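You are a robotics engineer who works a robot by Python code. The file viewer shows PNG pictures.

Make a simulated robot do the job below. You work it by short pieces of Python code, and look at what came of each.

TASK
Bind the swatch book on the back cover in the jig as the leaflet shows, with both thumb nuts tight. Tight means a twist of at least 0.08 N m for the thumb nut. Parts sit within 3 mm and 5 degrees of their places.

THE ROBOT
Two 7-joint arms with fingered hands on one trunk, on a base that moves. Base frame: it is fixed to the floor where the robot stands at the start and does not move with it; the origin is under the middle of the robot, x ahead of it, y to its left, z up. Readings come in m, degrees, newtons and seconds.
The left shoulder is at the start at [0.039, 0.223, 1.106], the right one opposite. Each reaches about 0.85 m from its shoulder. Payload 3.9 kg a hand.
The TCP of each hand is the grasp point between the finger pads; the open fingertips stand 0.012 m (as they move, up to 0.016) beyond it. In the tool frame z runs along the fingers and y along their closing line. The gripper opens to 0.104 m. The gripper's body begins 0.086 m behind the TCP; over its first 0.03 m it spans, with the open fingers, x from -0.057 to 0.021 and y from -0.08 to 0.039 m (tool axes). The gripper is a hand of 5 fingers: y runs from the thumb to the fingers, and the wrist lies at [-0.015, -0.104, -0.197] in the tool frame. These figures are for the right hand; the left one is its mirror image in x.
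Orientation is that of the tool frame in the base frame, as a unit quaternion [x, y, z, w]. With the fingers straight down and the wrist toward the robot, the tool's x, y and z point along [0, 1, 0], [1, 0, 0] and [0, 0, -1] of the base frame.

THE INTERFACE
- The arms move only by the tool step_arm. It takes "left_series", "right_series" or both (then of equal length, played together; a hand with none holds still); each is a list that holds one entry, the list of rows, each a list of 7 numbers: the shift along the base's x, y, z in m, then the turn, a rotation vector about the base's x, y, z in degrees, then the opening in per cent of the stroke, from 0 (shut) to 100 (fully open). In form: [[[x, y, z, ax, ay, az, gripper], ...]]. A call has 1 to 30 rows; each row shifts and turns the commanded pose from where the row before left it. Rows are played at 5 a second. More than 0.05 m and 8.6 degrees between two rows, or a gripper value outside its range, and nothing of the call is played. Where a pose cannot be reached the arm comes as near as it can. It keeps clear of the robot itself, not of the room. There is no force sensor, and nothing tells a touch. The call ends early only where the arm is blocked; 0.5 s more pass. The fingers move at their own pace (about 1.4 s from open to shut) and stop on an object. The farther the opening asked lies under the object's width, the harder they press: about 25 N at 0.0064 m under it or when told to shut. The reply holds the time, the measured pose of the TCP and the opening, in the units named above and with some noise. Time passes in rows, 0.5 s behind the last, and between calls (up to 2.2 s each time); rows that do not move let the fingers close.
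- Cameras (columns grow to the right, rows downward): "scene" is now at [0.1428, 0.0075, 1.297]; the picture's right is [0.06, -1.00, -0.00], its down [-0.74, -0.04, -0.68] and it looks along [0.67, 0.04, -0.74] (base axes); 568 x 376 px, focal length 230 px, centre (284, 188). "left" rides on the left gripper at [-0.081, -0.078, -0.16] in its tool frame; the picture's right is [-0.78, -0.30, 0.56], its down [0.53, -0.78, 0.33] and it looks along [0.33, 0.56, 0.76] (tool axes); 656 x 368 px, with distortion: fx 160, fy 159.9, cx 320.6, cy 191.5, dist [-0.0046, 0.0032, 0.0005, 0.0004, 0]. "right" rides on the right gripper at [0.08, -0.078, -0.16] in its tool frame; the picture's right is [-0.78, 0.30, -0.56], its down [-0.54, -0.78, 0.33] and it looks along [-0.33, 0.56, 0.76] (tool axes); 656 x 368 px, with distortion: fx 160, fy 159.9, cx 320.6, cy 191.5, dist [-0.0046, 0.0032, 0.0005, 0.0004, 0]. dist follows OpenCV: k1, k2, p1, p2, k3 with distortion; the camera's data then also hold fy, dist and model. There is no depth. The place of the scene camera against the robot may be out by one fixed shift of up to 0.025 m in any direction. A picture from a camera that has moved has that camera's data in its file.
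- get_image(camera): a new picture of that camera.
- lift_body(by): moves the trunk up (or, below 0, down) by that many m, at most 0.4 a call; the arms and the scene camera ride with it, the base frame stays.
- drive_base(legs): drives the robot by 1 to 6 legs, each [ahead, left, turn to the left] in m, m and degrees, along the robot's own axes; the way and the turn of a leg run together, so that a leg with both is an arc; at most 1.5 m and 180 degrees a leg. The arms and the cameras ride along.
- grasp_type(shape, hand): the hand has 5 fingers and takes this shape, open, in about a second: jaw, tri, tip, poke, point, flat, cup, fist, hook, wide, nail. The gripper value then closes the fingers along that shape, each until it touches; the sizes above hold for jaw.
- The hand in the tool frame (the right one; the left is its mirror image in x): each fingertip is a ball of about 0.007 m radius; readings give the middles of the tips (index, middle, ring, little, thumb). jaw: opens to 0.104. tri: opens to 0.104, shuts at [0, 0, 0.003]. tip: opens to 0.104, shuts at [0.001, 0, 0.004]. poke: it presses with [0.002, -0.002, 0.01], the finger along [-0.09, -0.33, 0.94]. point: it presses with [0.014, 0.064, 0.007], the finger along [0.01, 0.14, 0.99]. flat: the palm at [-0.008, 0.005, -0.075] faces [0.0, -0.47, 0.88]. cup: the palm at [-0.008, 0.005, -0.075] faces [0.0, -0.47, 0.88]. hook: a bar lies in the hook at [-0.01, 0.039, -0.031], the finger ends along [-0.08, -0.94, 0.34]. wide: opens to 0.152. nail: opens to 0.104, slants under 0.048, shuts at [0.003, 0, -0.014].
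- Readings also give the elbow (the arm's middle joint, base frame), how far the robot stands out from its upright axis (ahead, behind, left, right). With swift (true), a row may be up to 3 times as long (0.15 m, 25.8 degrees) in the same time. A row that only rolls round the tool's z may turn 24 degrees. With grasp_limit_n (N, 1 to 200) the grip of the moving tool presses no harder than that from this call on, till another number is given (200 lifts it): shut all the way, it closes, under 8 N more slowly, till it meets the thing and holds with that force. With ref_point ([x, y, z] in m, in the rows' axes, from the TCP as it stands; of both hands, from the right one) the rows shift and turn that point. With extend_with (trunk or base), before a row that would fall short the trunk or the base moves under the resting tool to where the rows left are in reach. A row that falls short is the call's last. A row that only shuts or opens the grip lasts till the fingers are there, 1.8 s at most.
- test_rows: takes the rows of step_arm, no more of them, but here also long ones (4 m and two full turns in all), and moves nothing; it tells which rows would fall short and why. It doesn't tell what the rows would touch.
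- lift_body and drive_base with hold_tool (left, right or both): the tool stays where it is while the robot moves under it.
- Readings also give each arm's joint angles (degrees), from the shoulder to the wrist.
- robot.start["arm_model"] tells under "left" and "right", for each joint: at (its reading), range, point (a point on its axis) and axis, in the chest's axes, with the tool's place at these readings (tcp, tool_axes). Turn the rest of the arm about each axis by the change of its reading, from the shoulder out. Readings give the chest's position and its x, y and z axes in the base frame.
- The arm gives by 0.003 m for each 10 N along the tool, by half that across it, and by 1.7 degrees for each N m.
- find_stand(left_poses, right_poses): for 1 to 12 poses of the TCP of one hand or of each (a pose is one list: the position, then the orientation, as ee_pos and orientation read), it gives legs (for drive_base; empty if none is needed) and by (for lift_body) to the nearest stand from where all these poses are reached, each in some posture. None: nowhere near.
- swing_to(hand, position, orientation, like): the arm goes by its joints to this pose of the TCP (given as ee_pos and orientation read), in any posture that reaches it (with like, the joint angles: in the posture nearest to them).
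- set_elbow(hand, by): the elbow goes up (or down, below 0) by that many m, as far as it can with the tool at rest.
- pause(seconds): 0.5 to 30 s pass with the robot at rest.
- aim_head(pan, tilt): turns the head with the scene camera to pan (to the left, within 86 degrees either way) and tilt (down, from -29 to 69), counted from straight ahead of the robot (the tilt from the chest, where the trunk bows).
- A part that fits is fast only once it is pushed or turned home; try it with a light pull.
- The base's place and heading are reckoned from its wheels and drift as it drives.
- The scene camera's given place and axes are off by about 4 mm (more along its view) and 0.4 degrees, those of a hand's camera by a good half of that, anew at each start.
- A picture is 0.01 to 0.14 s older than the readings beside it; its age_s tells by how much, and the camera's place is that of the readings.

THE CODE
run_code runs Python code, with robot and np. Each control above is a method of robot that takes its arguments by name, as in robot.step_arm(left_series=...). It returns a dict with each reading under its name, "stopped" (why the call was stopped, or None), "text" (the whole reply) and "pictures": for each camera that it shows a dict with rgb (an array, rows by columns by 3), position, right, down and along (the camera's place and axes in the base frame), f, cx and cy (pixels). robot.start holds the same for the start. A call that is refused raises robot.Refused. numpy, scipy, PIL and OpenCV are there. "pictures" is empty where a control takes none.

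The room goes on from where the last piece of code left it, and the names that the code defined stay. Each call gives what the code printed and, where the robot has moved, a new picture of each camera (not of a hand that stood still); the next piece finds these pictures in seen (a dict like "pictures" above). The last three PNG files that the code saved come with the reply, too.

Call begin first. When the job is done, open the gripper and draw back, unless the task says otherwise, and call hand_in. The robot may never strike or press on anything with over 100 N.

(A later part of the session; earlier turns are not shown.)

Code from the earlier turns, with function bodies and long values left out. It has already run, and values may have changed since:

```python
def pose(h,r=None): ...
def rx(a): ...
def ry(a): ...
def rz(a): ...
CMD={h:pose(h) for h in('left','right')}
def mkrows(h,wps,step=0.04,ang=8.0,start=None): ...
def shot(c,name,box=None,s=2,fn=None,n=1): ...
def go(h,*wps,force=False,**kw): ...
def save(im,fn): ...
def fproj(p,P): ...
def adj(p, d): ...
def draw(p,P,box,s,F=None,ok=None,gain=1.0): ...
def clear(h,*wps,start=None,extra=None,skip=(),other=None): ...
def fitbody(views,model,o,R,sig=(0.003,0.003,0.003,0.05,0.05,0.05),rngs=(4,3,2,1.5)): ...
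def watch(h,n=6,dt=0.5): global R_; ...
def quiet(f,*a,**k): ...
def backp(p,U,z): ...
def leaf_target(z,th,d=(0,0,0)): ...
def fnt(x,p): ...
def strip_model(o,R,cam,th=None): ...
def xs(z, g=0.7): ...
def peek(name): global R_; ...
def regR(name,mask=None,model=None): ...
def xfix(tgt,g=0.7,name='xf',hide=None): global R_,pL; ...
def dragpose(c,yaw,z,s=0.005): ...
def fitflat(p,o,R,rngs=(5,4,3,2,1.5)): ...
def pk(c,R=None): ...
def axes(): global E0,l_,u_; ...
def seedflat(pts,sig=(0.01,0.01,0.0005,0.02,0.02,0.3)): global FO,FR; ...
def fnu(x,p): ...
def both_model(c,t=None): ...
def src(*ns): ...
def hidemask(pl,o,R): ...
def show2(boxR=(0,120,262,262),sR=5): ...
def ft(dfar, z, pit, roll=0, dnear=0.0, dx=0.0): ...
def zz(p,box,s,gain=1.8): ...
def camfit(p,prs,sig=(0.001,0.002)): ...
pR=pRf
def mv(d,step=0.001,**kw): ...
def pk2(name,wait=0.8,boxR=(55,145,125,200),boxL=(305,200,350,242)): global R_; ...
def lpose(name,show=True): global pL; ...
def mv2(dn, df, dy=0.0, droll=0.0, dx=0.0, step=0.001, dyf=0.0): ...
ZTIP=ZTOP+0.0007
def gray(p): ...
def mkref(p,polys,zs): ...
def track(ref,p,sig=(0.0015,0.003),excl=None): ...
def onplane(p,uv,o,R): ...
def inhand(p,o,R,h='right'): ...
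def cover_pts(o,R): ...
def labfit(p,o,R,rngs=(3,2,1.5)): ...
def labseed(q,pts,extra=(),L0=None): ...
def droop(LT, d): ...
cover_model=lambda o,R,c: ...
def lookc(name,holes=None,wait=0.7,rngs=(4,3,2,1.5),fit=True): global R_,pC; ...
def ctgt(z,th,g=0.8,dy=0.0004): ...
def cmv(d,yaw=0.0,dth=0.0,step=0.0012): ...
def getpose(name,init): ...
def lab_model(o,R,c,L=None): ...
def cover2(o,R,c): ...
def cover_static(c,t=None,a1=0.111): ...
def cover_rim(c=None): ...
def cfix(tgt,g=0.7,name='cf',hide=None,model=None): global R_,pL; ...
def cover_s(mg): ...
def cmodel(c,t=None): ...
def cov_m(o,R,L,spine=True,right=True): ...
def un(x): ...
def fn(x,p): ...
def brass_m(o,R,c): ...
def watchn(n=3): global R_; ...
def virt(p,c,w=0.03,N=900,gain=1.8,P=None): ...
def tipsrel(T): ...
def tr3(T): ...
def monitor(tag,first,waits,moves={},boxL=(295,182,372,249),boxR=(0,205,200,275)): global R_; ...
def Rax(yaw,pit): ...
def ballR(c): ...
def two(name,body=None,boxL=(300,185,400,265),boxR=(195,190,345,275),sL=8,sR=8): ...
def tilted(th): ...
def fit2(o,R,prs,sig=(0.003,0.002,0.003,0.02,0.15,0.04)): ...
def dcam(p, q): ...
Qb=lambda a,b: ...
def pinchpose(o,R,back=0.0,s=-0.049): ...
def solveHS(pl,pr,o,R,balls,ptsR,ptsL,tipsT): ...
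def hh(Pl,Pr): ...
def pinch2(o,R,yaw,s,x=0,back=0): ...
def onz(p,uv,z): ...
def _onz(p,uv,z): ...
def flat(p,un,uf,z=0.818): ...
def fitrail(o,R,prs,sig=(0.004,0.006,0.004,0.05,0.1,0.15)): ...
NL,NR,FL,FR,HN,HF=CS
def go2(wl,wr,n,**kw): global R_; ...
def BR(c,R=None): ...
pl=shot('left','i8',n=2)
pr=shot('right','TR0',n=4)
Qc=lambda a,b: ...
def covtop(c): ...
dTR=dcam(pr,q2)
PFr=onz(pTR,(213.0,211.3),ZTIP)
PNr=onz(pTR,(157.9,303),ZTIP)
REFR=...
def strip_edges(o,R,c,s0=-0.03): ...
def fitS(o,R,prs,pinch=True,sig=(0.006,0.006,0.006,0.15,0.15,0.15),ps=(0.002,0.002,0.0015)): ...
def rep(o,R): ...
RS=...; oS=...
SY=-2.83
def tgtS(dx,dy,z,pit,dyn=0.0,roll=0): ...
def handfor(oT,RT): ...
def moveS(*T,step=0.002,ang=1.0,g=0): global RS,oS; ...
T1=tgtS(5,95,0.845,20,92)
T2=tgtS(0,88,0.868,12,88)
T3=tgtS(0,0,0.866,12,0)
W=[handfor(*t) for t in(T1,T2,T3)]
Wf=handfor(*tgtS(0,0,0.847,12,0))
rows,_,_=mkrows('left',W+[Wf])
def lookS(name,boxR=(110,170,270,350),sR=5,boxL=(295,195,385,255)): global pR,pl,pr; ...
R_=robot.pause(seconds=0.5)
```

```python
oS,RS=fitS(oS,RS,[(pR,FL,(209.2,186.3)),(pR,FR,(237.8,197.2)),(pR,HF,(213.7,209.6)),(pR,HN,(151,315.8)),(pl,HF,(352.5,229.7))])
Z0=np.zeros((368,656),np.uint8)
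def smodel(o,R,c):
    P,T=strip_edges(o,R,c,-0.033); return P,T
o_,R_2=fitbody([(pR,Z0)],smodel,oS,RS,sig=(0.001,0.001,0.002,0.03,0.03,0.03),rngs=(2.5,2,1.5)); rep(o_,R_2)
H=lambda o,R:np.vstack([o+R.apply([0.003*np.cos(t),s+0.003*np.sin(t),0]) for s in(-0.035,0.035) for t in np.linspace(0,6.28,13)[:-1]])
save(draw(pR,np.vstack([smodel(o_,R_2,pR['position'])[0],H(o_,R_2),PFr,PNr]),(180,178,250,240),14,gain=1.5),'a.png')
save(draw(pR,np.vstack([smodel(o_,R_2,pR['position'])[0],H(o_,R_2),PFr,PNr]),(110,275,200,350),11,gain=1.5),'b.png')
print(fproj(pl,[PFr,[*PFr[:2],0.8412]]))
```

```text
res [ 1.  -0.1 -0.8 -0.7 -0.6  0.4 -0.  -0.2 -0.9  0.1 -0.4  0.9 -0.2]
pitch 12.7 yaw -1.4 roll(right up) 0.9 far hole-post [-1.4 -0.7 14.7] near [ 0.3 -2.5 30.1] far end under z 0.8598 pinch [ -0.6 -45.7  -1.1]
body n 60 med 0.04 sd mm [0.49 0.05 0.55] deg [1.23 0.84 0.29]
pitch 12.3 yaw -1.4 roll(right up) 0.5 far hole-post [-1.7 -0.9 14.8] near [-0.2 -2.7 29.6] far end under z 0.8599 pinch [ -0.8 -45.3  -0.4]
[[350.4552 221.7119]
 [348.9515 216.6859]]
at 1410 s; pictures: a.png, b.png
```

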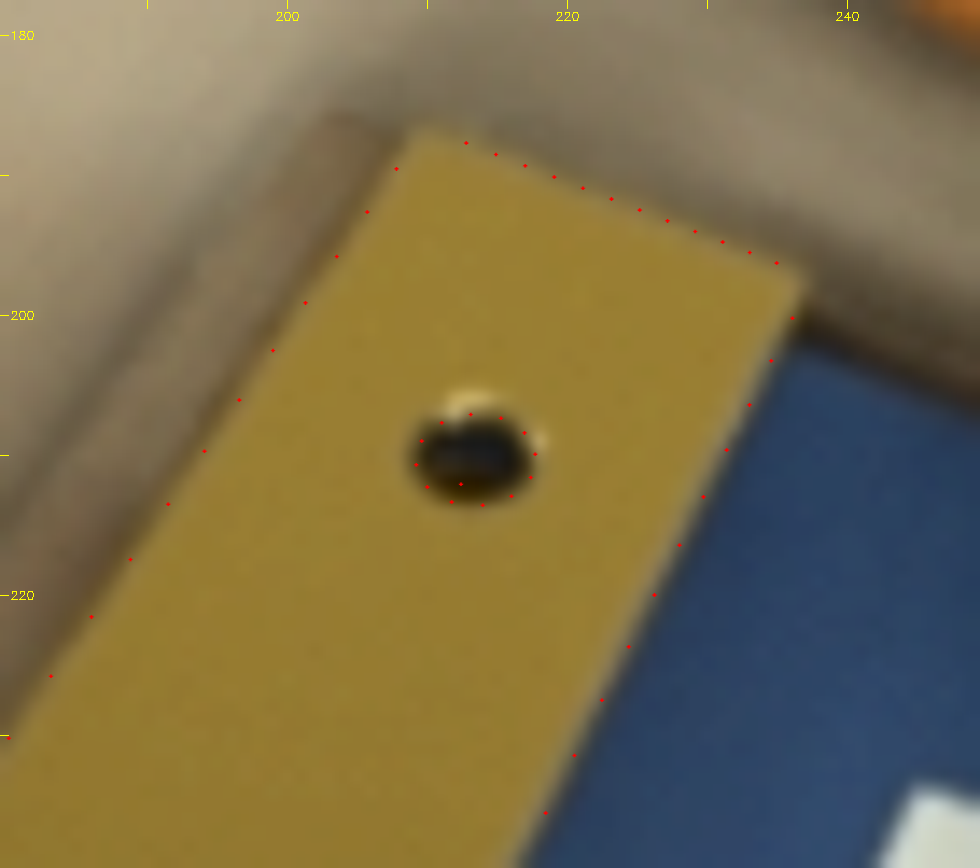

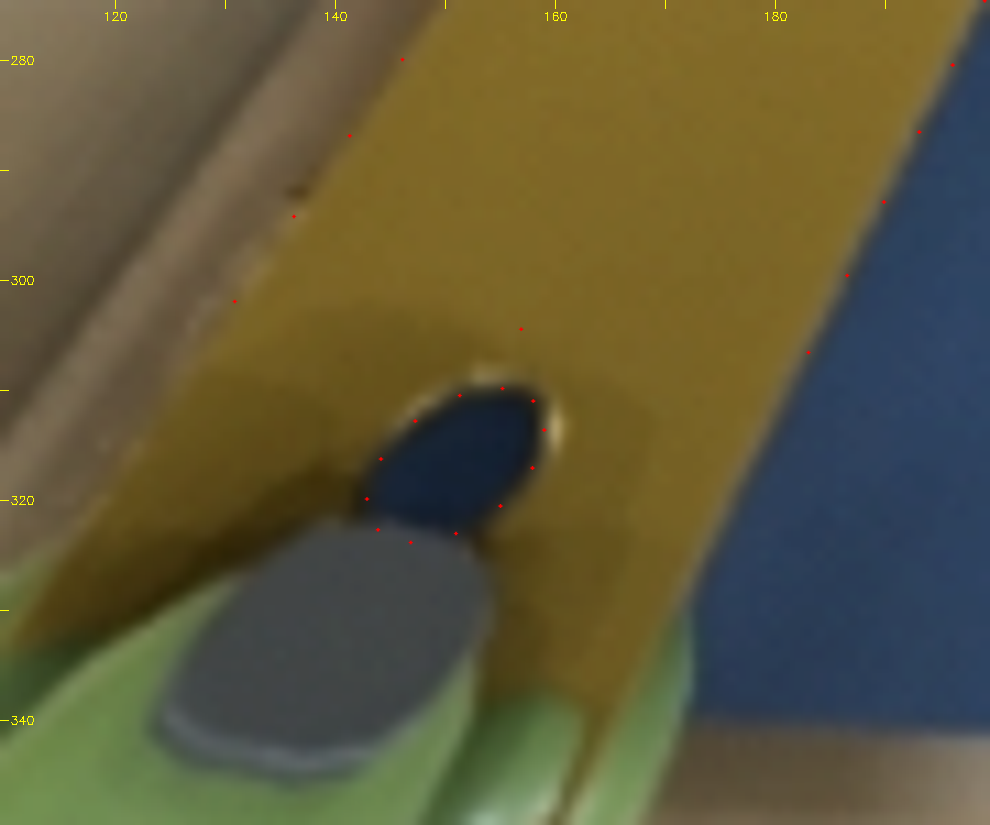

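```python
oS=(oS+o_)/2; RS=R_2
moveS(tgtS(0,0,ZTIP+0.0055,12,0),step=0.003); R_=robot.pause(seconds=0.5)
def lookS2(name):
    global pl,pr,pR,oS,RS
    pl=shot('left',name); pr=shot('right',name+'r',n=2); pR=quiet(track,REFR,adj(pr,dTR))
    o_,R_2=fitbody([(pR,Z0)],smodel,oS,RS,sig=(0.002,0.002,0.0015,0.02,0.02,0.03),rngs=(3.5,2.5,2,1.5)); rep(o_,R_2)
    P=np.vstack([smodel(o_,R_2,pR['position'])[0],H(o_,R_2),PFr,PNr])
    A=draw(pR,P,(190,182,245,232),12,gain=1.5); B=draw(pR,P,(125,285,185,335),12,gain=1.5); save(np.hstack([A,B]),'a.png')
    save(draw(pl,np.vstack([strip_edges(o_,R_2,pl['position'])[0],PFr,PNr]),(295,195,385,255),11,gain=1.7),'b.png')
    print(np.array(R_['left_fingertips'])[[0,1,4]].ravel(),(pose('left')[0]-CMD['left'][0]).round(4)); return o_,R_2
o_,R_2=lookS2('j2')
```

```text
body n 60 med 0.08 sd mm [0.48 0.07 0.54] deg [0.99 0.82 0.24]
pitch 11.8 yaw -2.9 roll(right up) 0.3 far hole-post [-0.7  0.3  5.6] near [ 0.8  0.3 19.8] far end under z 0.8509 pinch [ -1.2 -44.7  -0.6]
[-0.0086  0.0048  0.0028  0.01    0.0069  0.0027  0.0016 -0.0057  0.0024] [-0.0011  0.002   0.0002]
at 1412 s; pictures: scene, left, a.png, b.png
```

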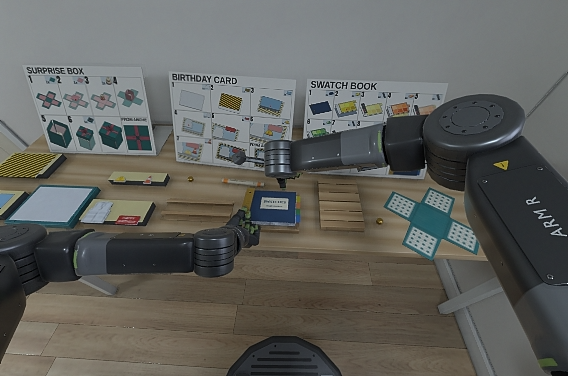

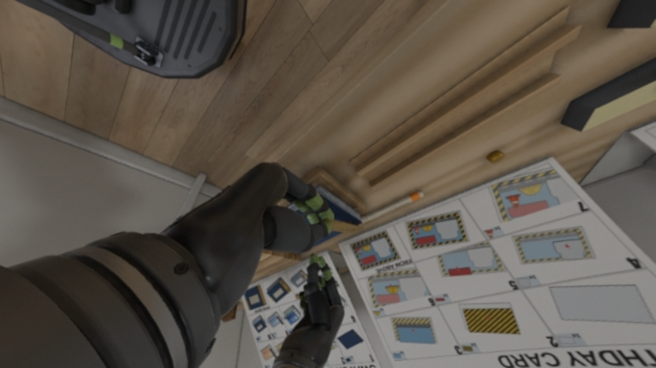

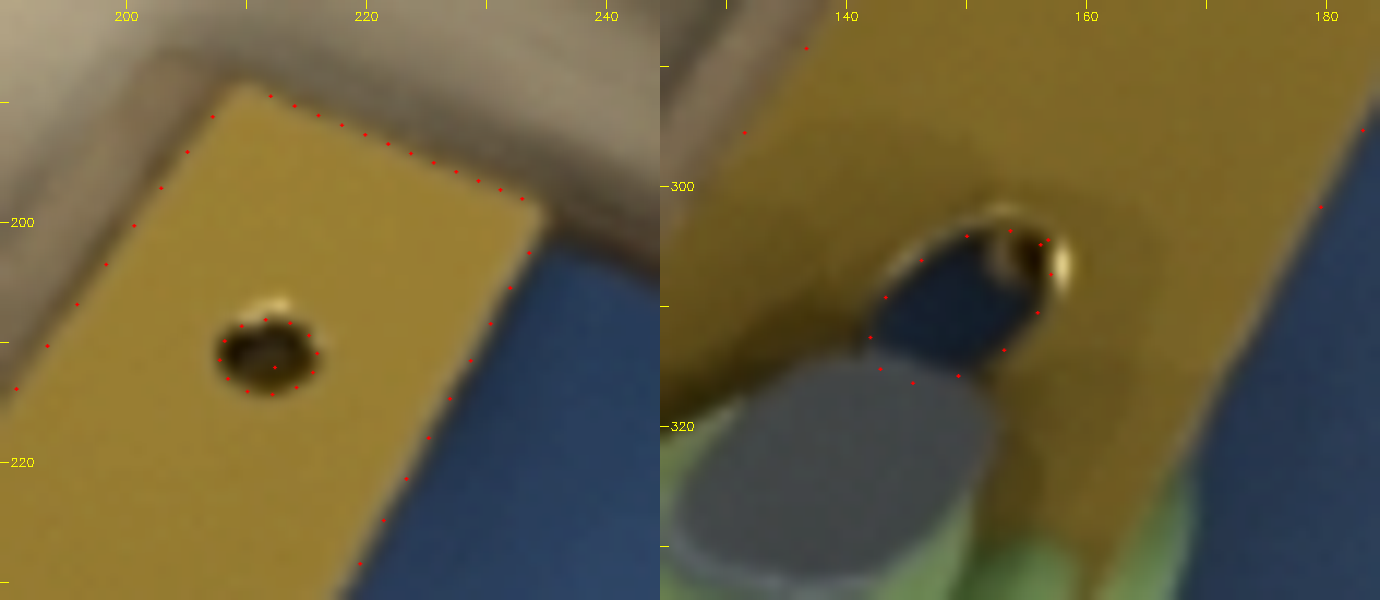

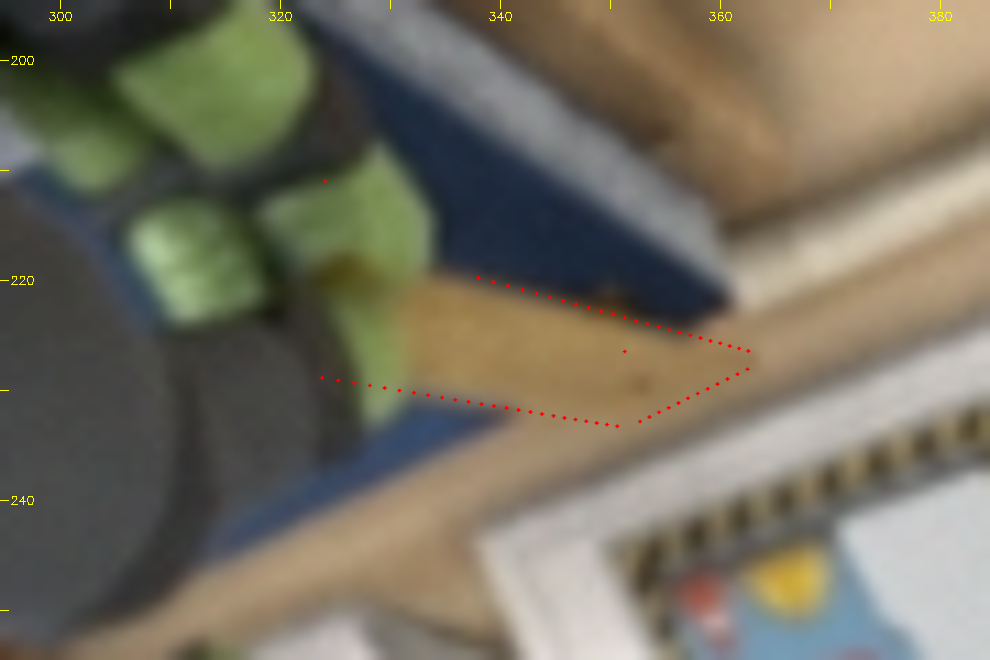

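```python
oS,RS=o_+[0.0002,0,0],R_2
moveS(tgtS(0,0,ZTIP+0.003,12,0),tgtS(0,0,ZTIP-0.0018,12,0),step=0.0013); R_=robot.pause(seconds=0.5)
o_,R_2=lookS2('j3')
```

```text
body n 60 med 0.06 sd mm [0.49 0.07 0.58] deg [1.01 0.85 0.24]
pitch 11.7 yaw -3.6 roll(right up) 0.6 far hole-post [ 0.6 -0.9 -0.5] near [ 2.1 -0.  13.7] far end under z 0.8449 pinch [ -0.7 -46.2  -0.6]
[-0.0084  0.004   0.0025  0.009   0.0045  0.0031 -0.0001 -0.0041  0.002 ] [-0.0017  0.0017  0.0014]
at 1414 s; pictures: scene, left, a.png, b.png
```

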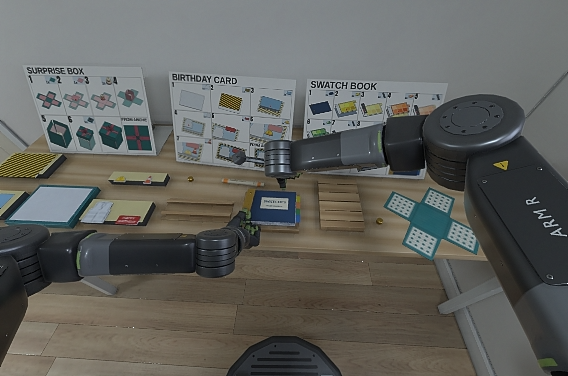

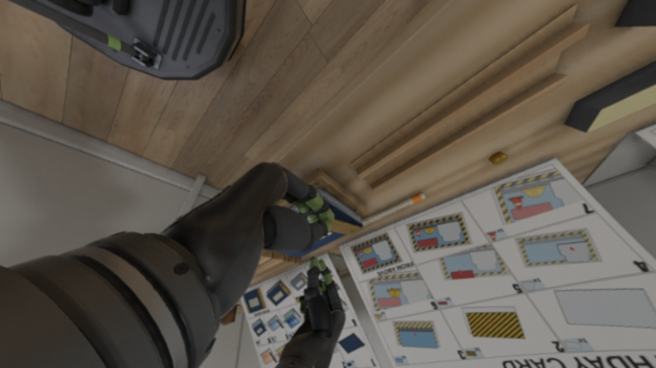

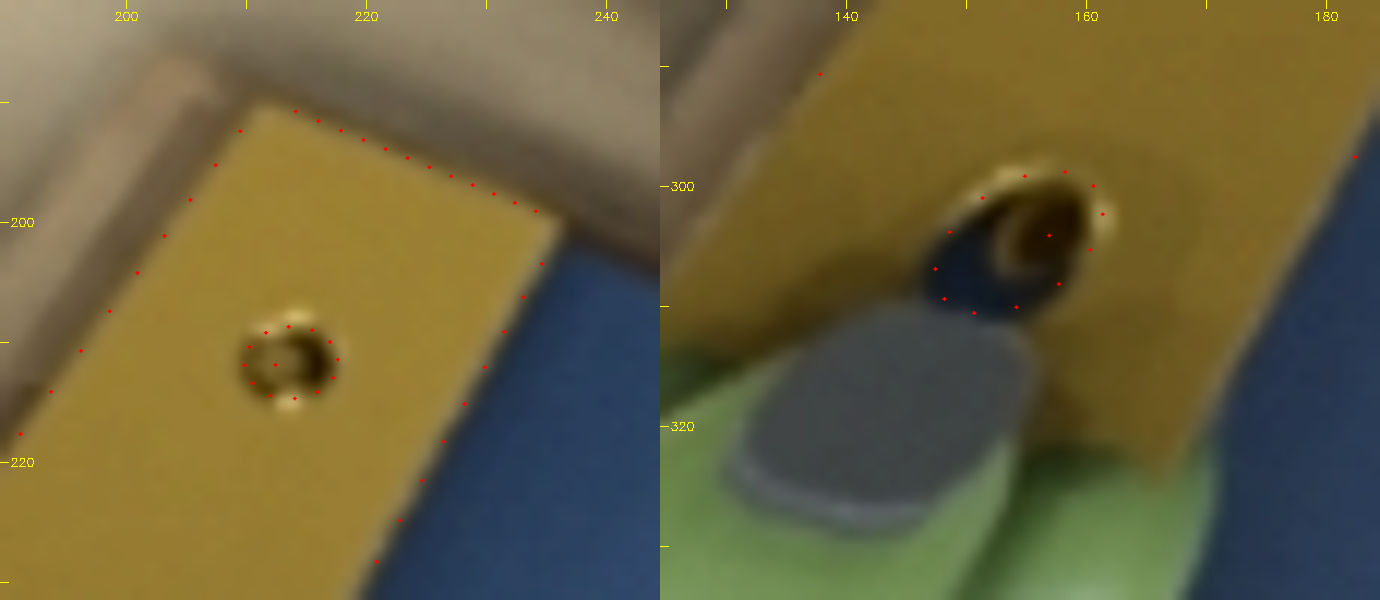

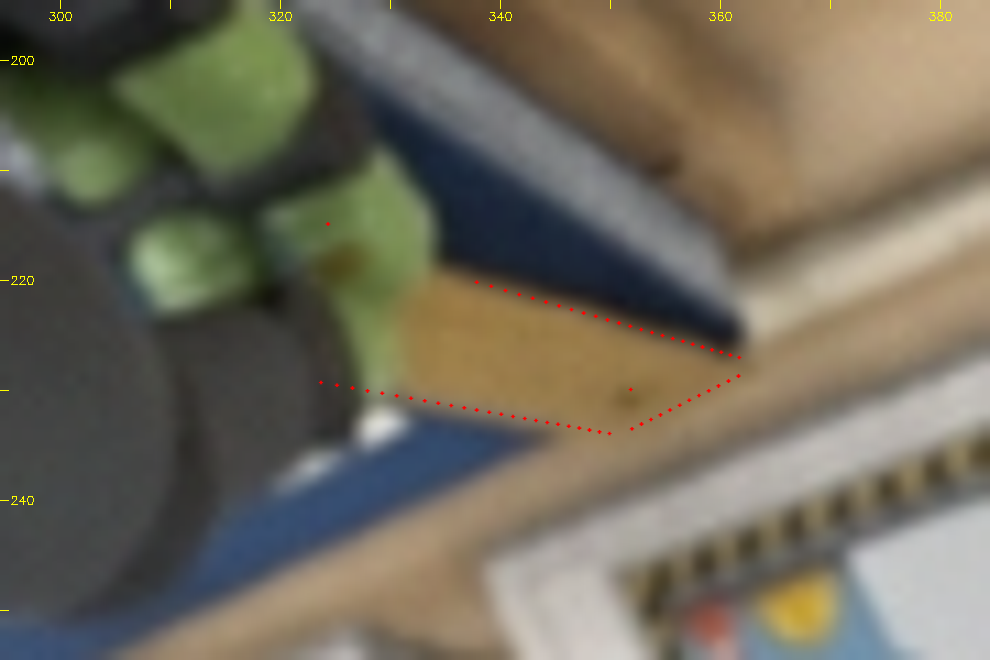

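```python
oS,RS=o_,R_2
moveS(tgtS(0,-0.2,0.8478,14.5,0),step=0.001,ang=0.8); R_=robot.pause(seconds=0.5)
o_,R_2=lookS2('j4')
ps=shot('scene','j4s',n=2); save(zz(ps,(215,175,305,255),10,1.3),'c.png')
```

```text
body n 60 med 0.13 sd mm [0.53 0.06 0.61] deg [0.98 0.87 0.26]
pitch 11.9 yaw -2.2 roll(right up) -0.5 far hole-post [3.1 1.3 2. ] near [ 4.5  0.5 16.5] far end under z 0.8473 pinch [ -0.7 -47.5  -3.7]
[-0.0084  0.004   0.0025  0.009   0.0045  0.0031 -0.0002 -0.0019  0.0018] [-0.0014  0.0022  0.0003]
at 1415 s; pictures: scene, left, a.png, b.png, c.png
```

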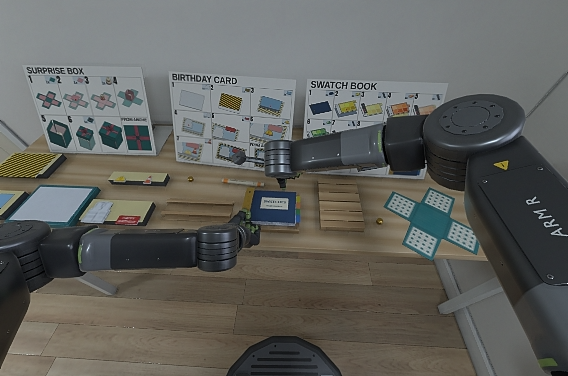

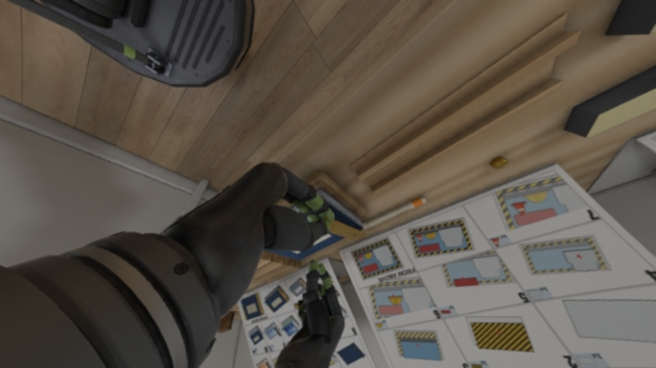

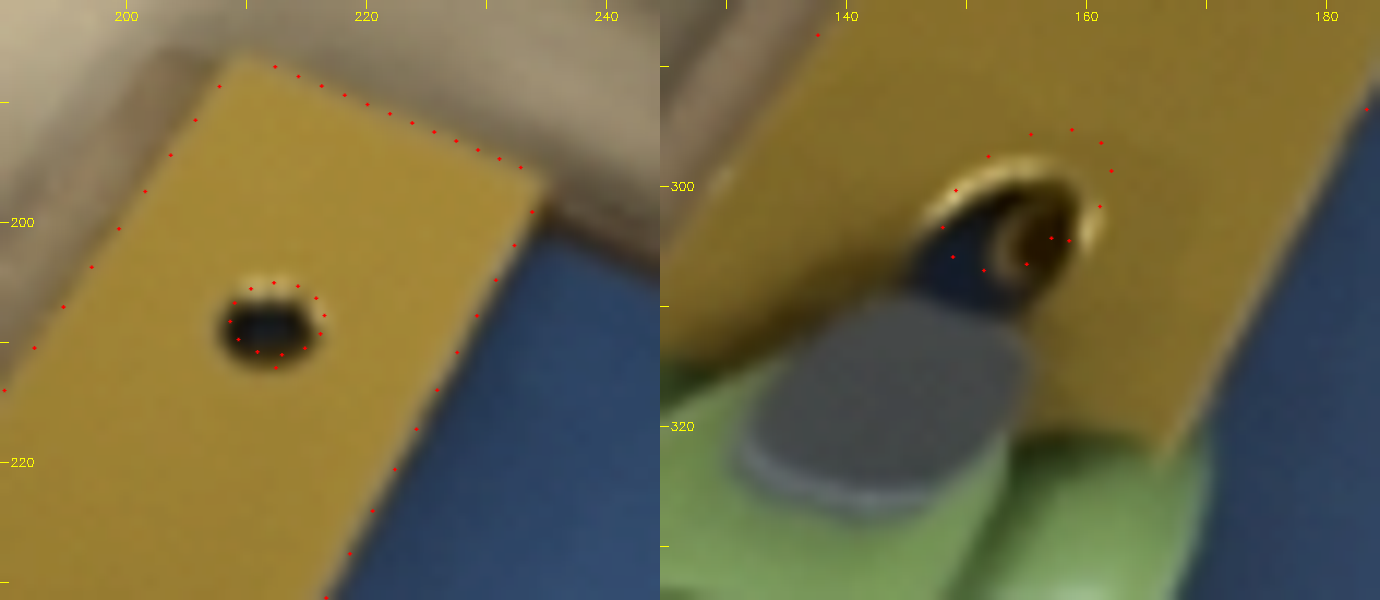

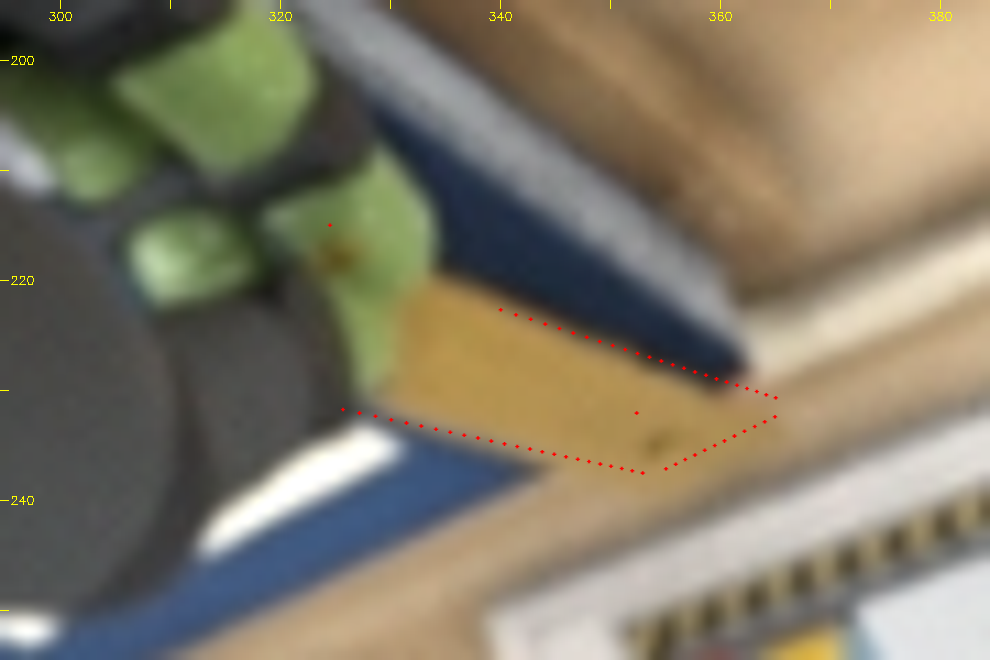

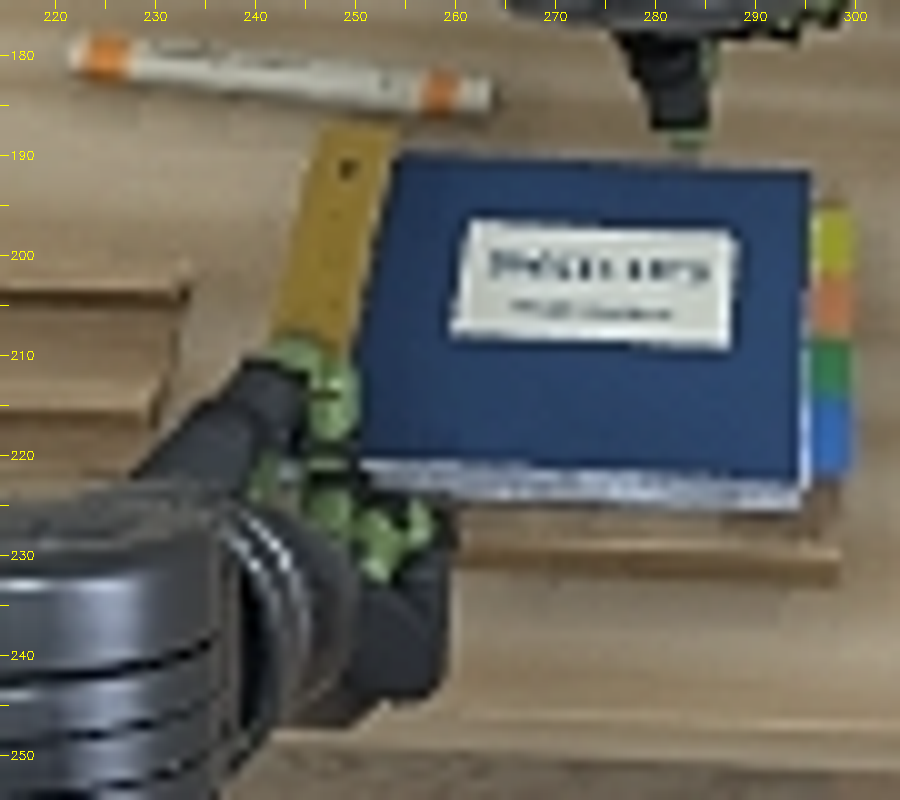

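```python
oS,RS=fitS(o_,R_2,[(pR,FL,(209.3,185.8)),(pR,FR,(235.3,196.7)),(pR,HF,(211.9,208.7)),(pR,HN,(152.3,305.3)),(pl,HF,(354.2,235))],ps=(0.002,0.002,0.002))
P=np.vstack([smodel(oS,RS,pR['position'])[0],H(oS,RS),PFr,PNr])
save(draw(pR,P,(100,175,260,368),5,gain=1.5),'a.png')
print(R_['left_opening'], CMD['left'][1].apply([0,0,1]))
```

```text
res [ 0.  -0.3  0.3 -0.2  0.1  0.4 -0.  -0.   0.3 -0.5 -0.3  1.  -0.3]
pitch 8.5 yaw -2.5 roll(right up) -1.0 far hole-post [1.4 1.3 4.9] near [ 2.1  0.8 15.3] far end under z 0.8514 pinch [ -0.4 -45.5  -1.4]
0.0 [ 0.9723 -0.1033 -0.2098]
at 1415 s; pictures: a.png
```

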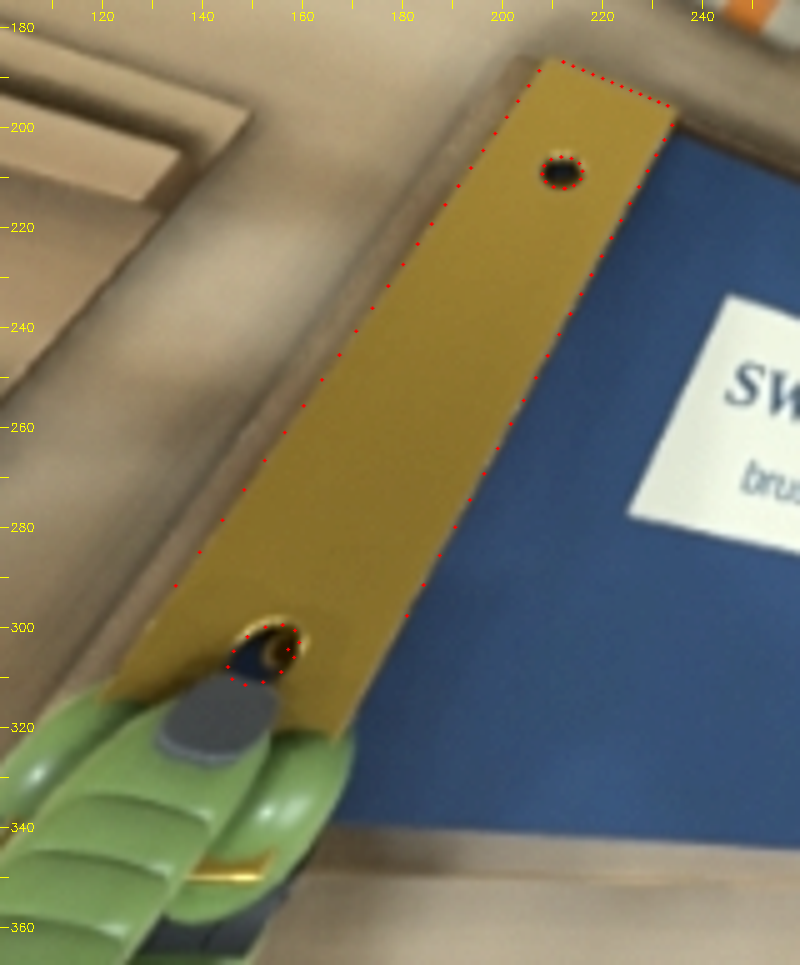

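```python
moveS(tgtS(0,0,ZTIP+0.003,11,0),step=0.002,ang=1.3)
def holes(p,guess):
    # centre of the dark blob near each guess
    g=p['rgb'].astype(float); d=g[...,0]+g[...,1]; out=[]
    for u in guess:
        x0,y0=np.round(u).astype(int); sl=(slice(y0-8,y0+9),slice(x0-8,x0+9)); w=np.clip(np.median(d[sl])*0.75-d[sl],0,None); Y,X=np.mgrid[sl]
        out.append(((X*w).sum()/w.sum(),(Y*w).sum()/w.sum()))
    return np.array(out)
def lookS3(name):
    global pl,pr,pR
    pl=shot('left',name); pr=shot('right',name+'r',n=2); pR=quiet(track,REFR,adj(pr,dTR))
    P=np.vstack([smodel(oS,RS,pR['position'])[0],H(oS,RS),PFr,PNr])
    A=draw(pR,P,(190,180,245,230),12,gain=1.5); B=draw(pR,P,(125,285,185,335),12,gain=1.5); save(np.hstack([A,B]),'a.png')
    save(draw(pl,np.vstack([strip_edges(oS,RS,pl['position'])[0],PFr,PNr]),(295,195,385,255),11,gain=1.7),'b.png')
    print(np.array(R_['left_fingertips'])[[0,1,4]].ravel(),(pose('left')[0]-CMD['left'][0]).round(4))
lookS3('j5')
```

```text
[-0.0084  0.004   0.0025  0.009   0.0045  0.0031 -0.0002 -0.0019  0.0018] [-0.0007  0.0012  0.0006]
at 1416 s; pictures: scene, a.png, b.png
```

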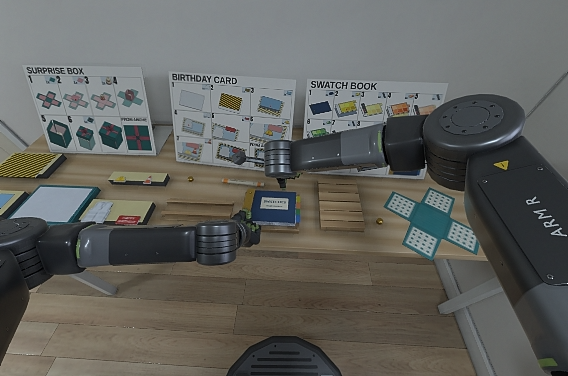

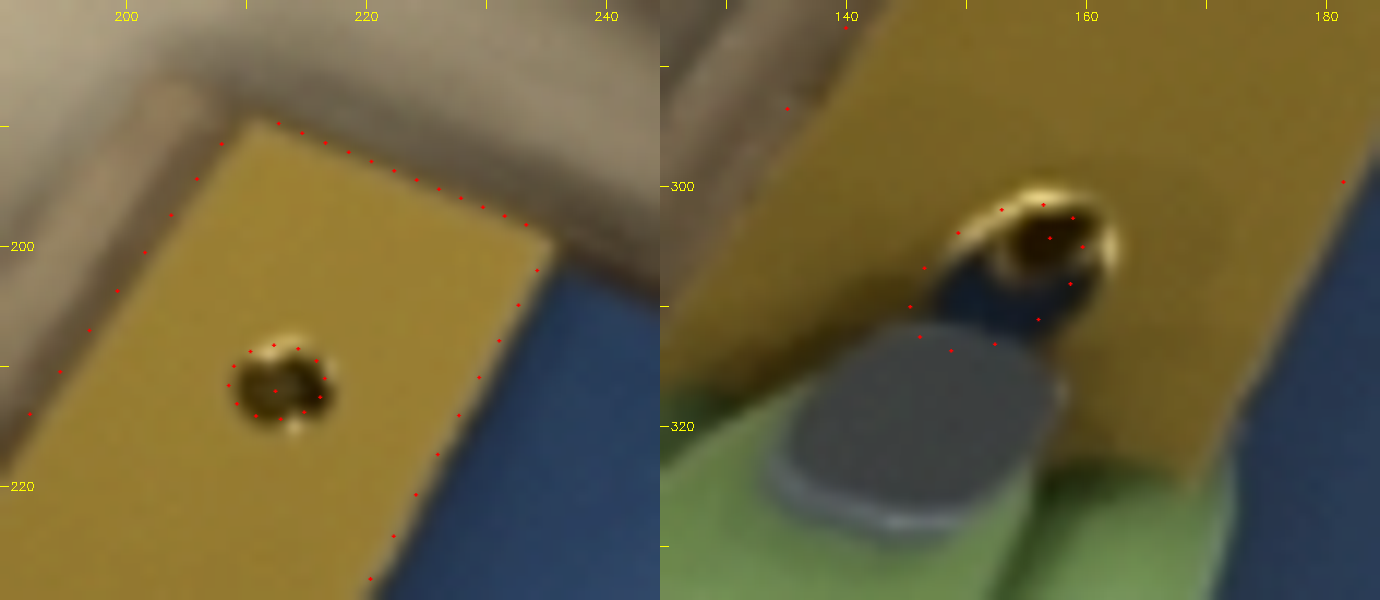

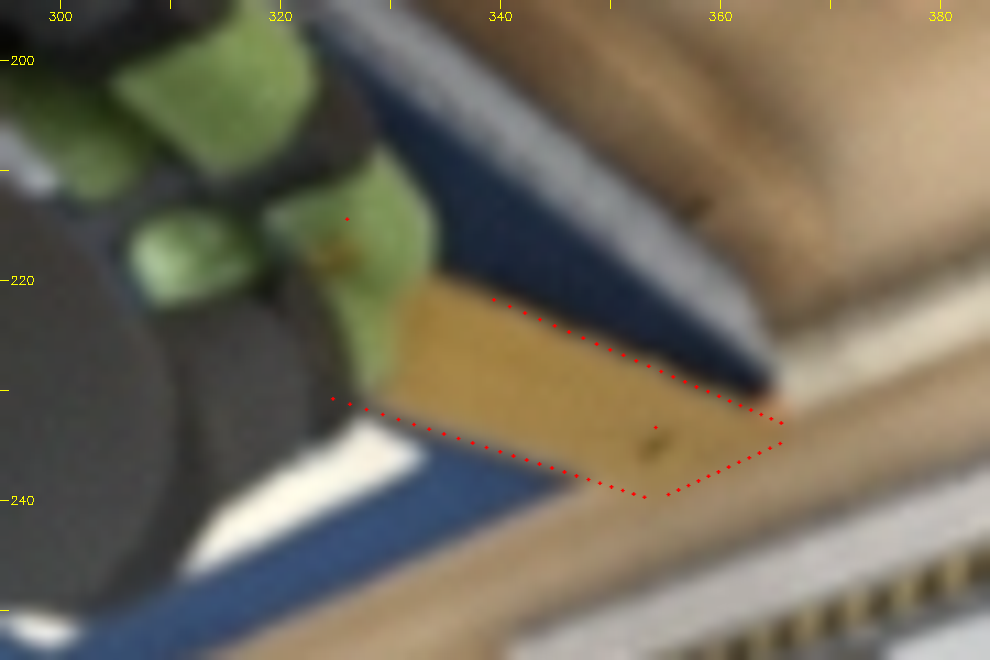

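```python
oS,RS=fitS(oS,RS,[(pR,FL,(210.5,189.2)),(pR,FR,(236,199.8)),(pR,HF,(213.2,211.6)),(pR,HN,(154.5,307.2)),(pl,HF,(354,235.2))],ps=(0.002,0.002,0.002))
moveS(tgtS(-0.1,0,0.8472,13.5,0),step=0.001,ang=0.6)
lookS3('j6')
```

```text
res [ 0.1 -0.2  0.2 -0.2  0.2  0.1 -0.   0.1  0.3 -0.7 -0.2  1.2 -0.3]
pitch 11.6 yaw -2.7 roll(right up) -1.0 far hole-post [ 0.  -0.6  2.4] near [ 1.4 -0.9 16.5] far end under z 0.8478 pinch [ -0.2 -45.1  -1.3]
[-0.0079  0.0044  0.0048  0.0086  0.005   0.0014 -0.0002 -0.0019  0.0018] [-0.0006  0.0015  0.0012]
at 1418 s; pictures: scene, left, a.png, b.png
```

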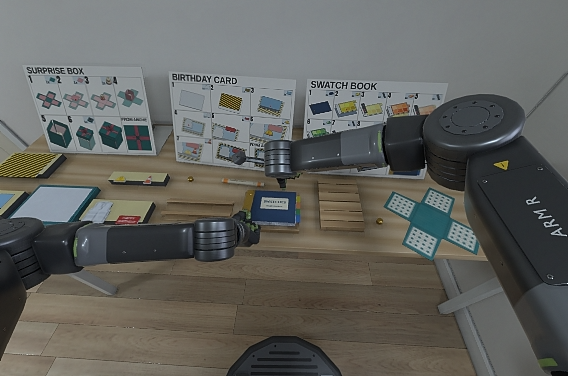

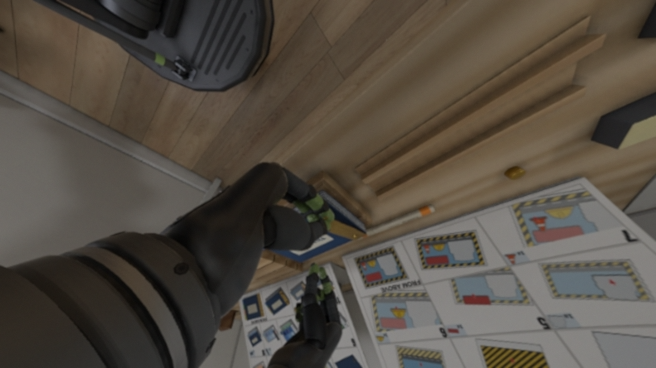

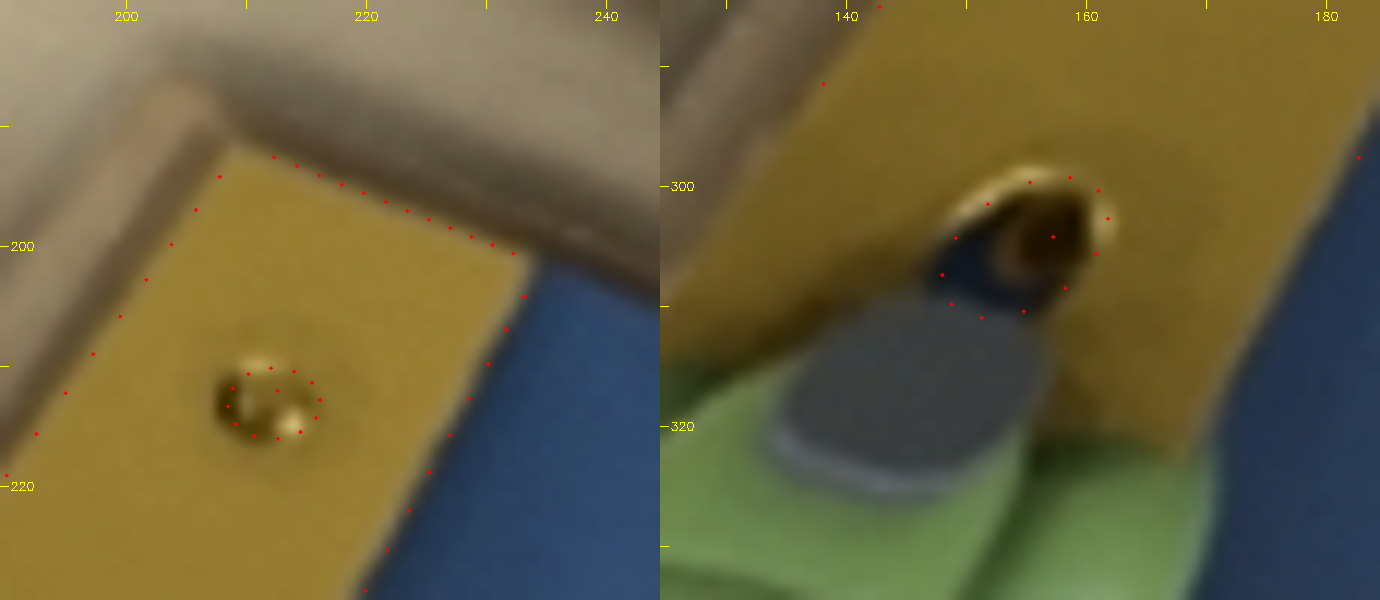

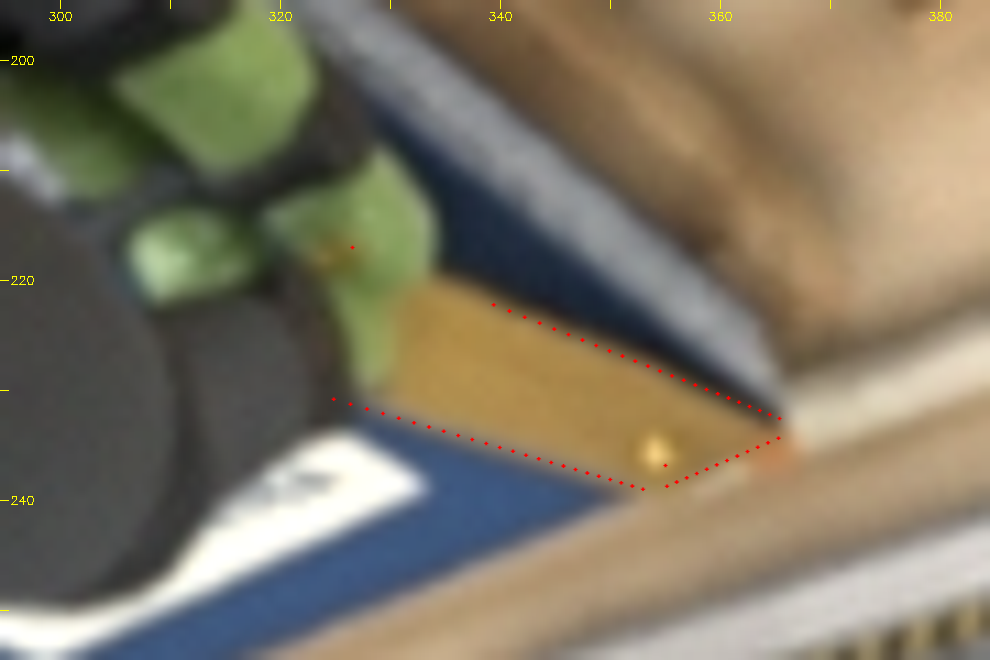

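```python
go('left',(None,None,0),grasp_limit_n=4,quiet=True); print(np.array(R_['left_fingertips'])[[0,1,4]].ravel())
lookS3('j7'); import shutil; shutil.copy('a.png','c.png')
go('left',(None,None,5),quiet=True); R_=robot.pause(seconds=0.5)
lookS3('j8')
```

```text
[-0.0079  0.0052  0.003   0.0092  0.0051  0.0034 -0.0003 -0.0039  0.0014]
[-0.0079  0.0052  0.003   0.0092  0.0051  0.0034 -0.0003 -0.0039  0.0014] [-0.0008  0.001   0.0011]
[-0.0086  0.0065  0.0037  0.0095  0.0083  0.0017  0.0014 -0.0063  0.0027] [-0.0014  0.0023  0.0006]
at 1420 s; pictures: scene, c.png, a.png, b.png
```

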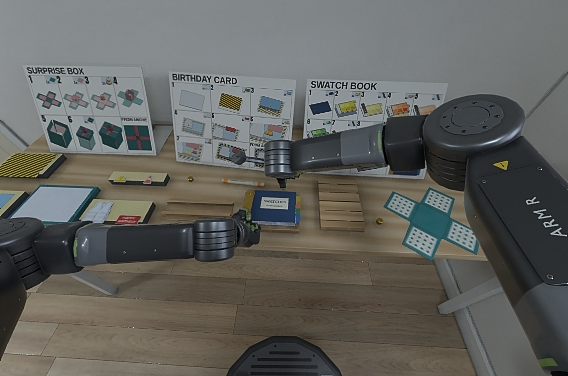

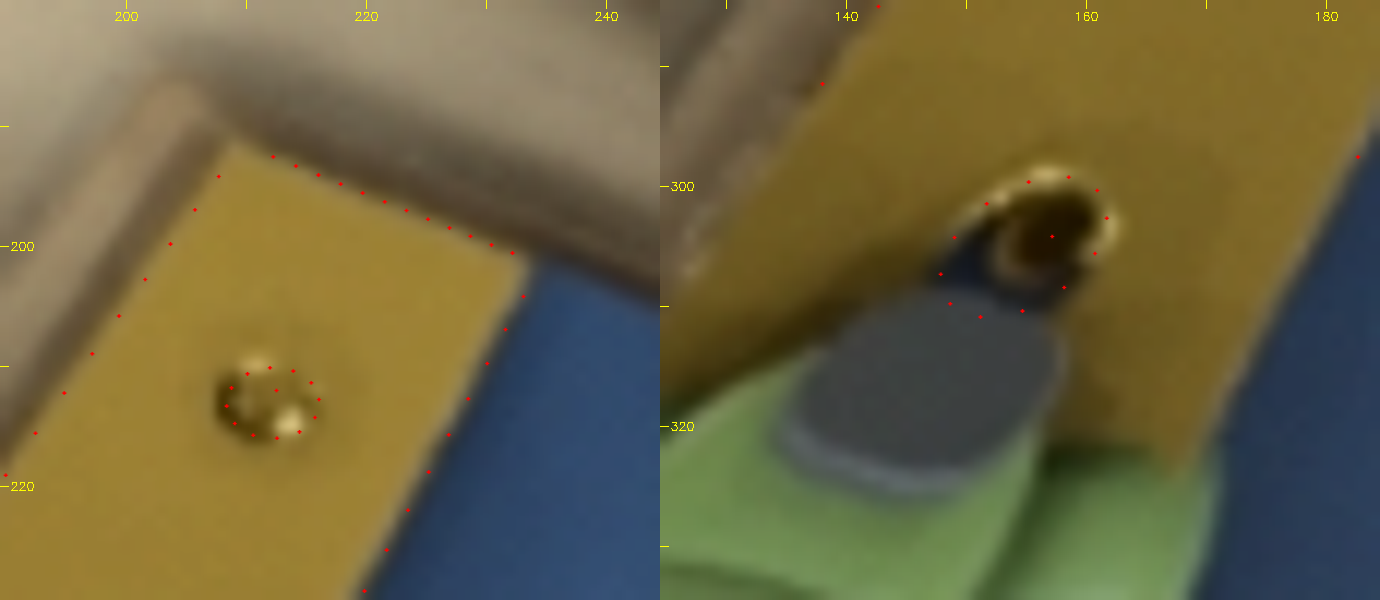

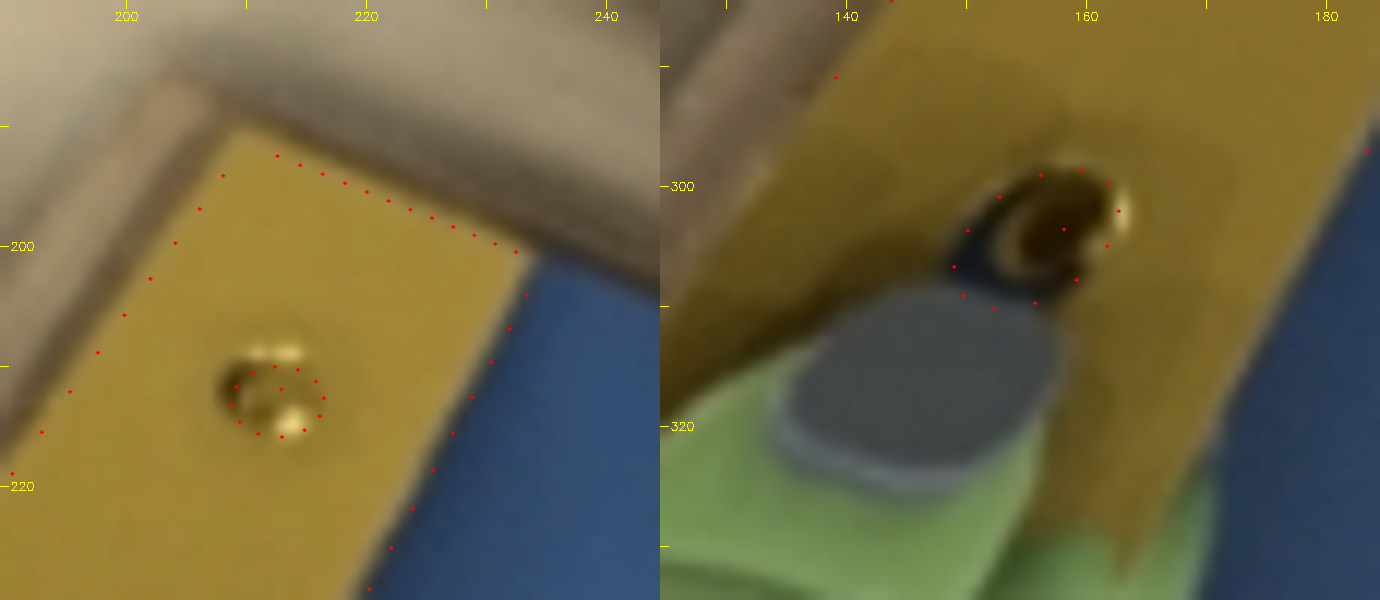

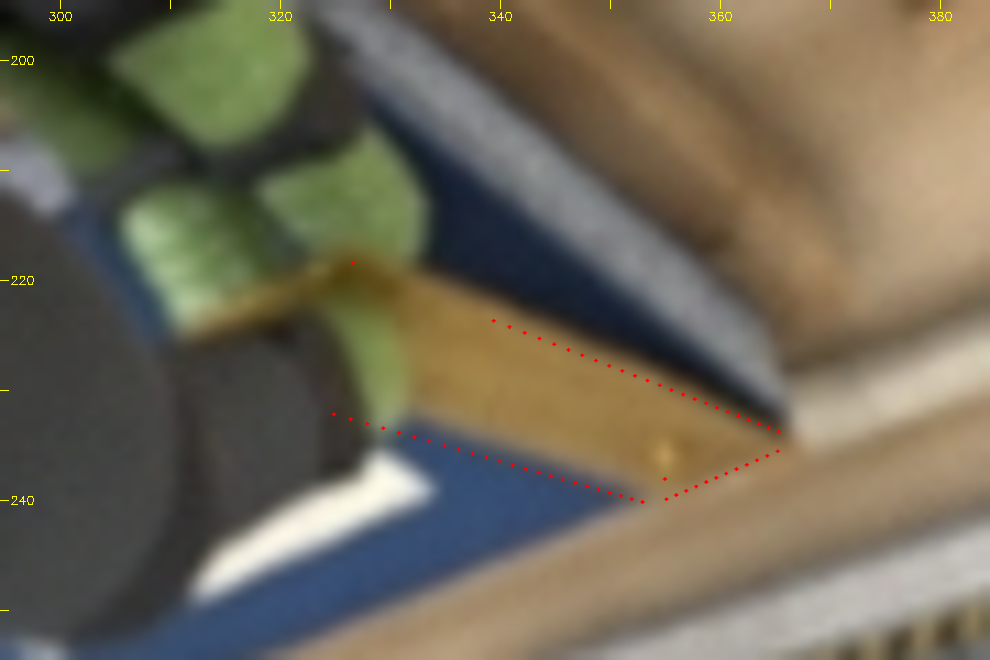

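```python
watch('left',1,0.5)
go('left',(CMD['left'][0]+[0,-0.0008,0.001],None,9),quiet=True); watch('left',2,0.5)
lookS3('j9')
```

```text
[-8.6  6.5  3.7  9.1  9.7  3.6  1.4 -6.3  2.7] 0.0027
[-8.2  9.4  3.9  9.  10.6  1.7  0.8 -8.7  2.8] 0.0067
[-8.2  9.4  3.9  9.1 11.2  3.1  0.8 -8.7  2.8] 0.0064
[-0.0082  0.0094  0.0039  0.0091  0.0112  0.0031  0.0008 -0.0087  0.0028] [-0.002   0.0019  0.0004]
at 1422 s; pictures: scene, left, a.png, b.png
```

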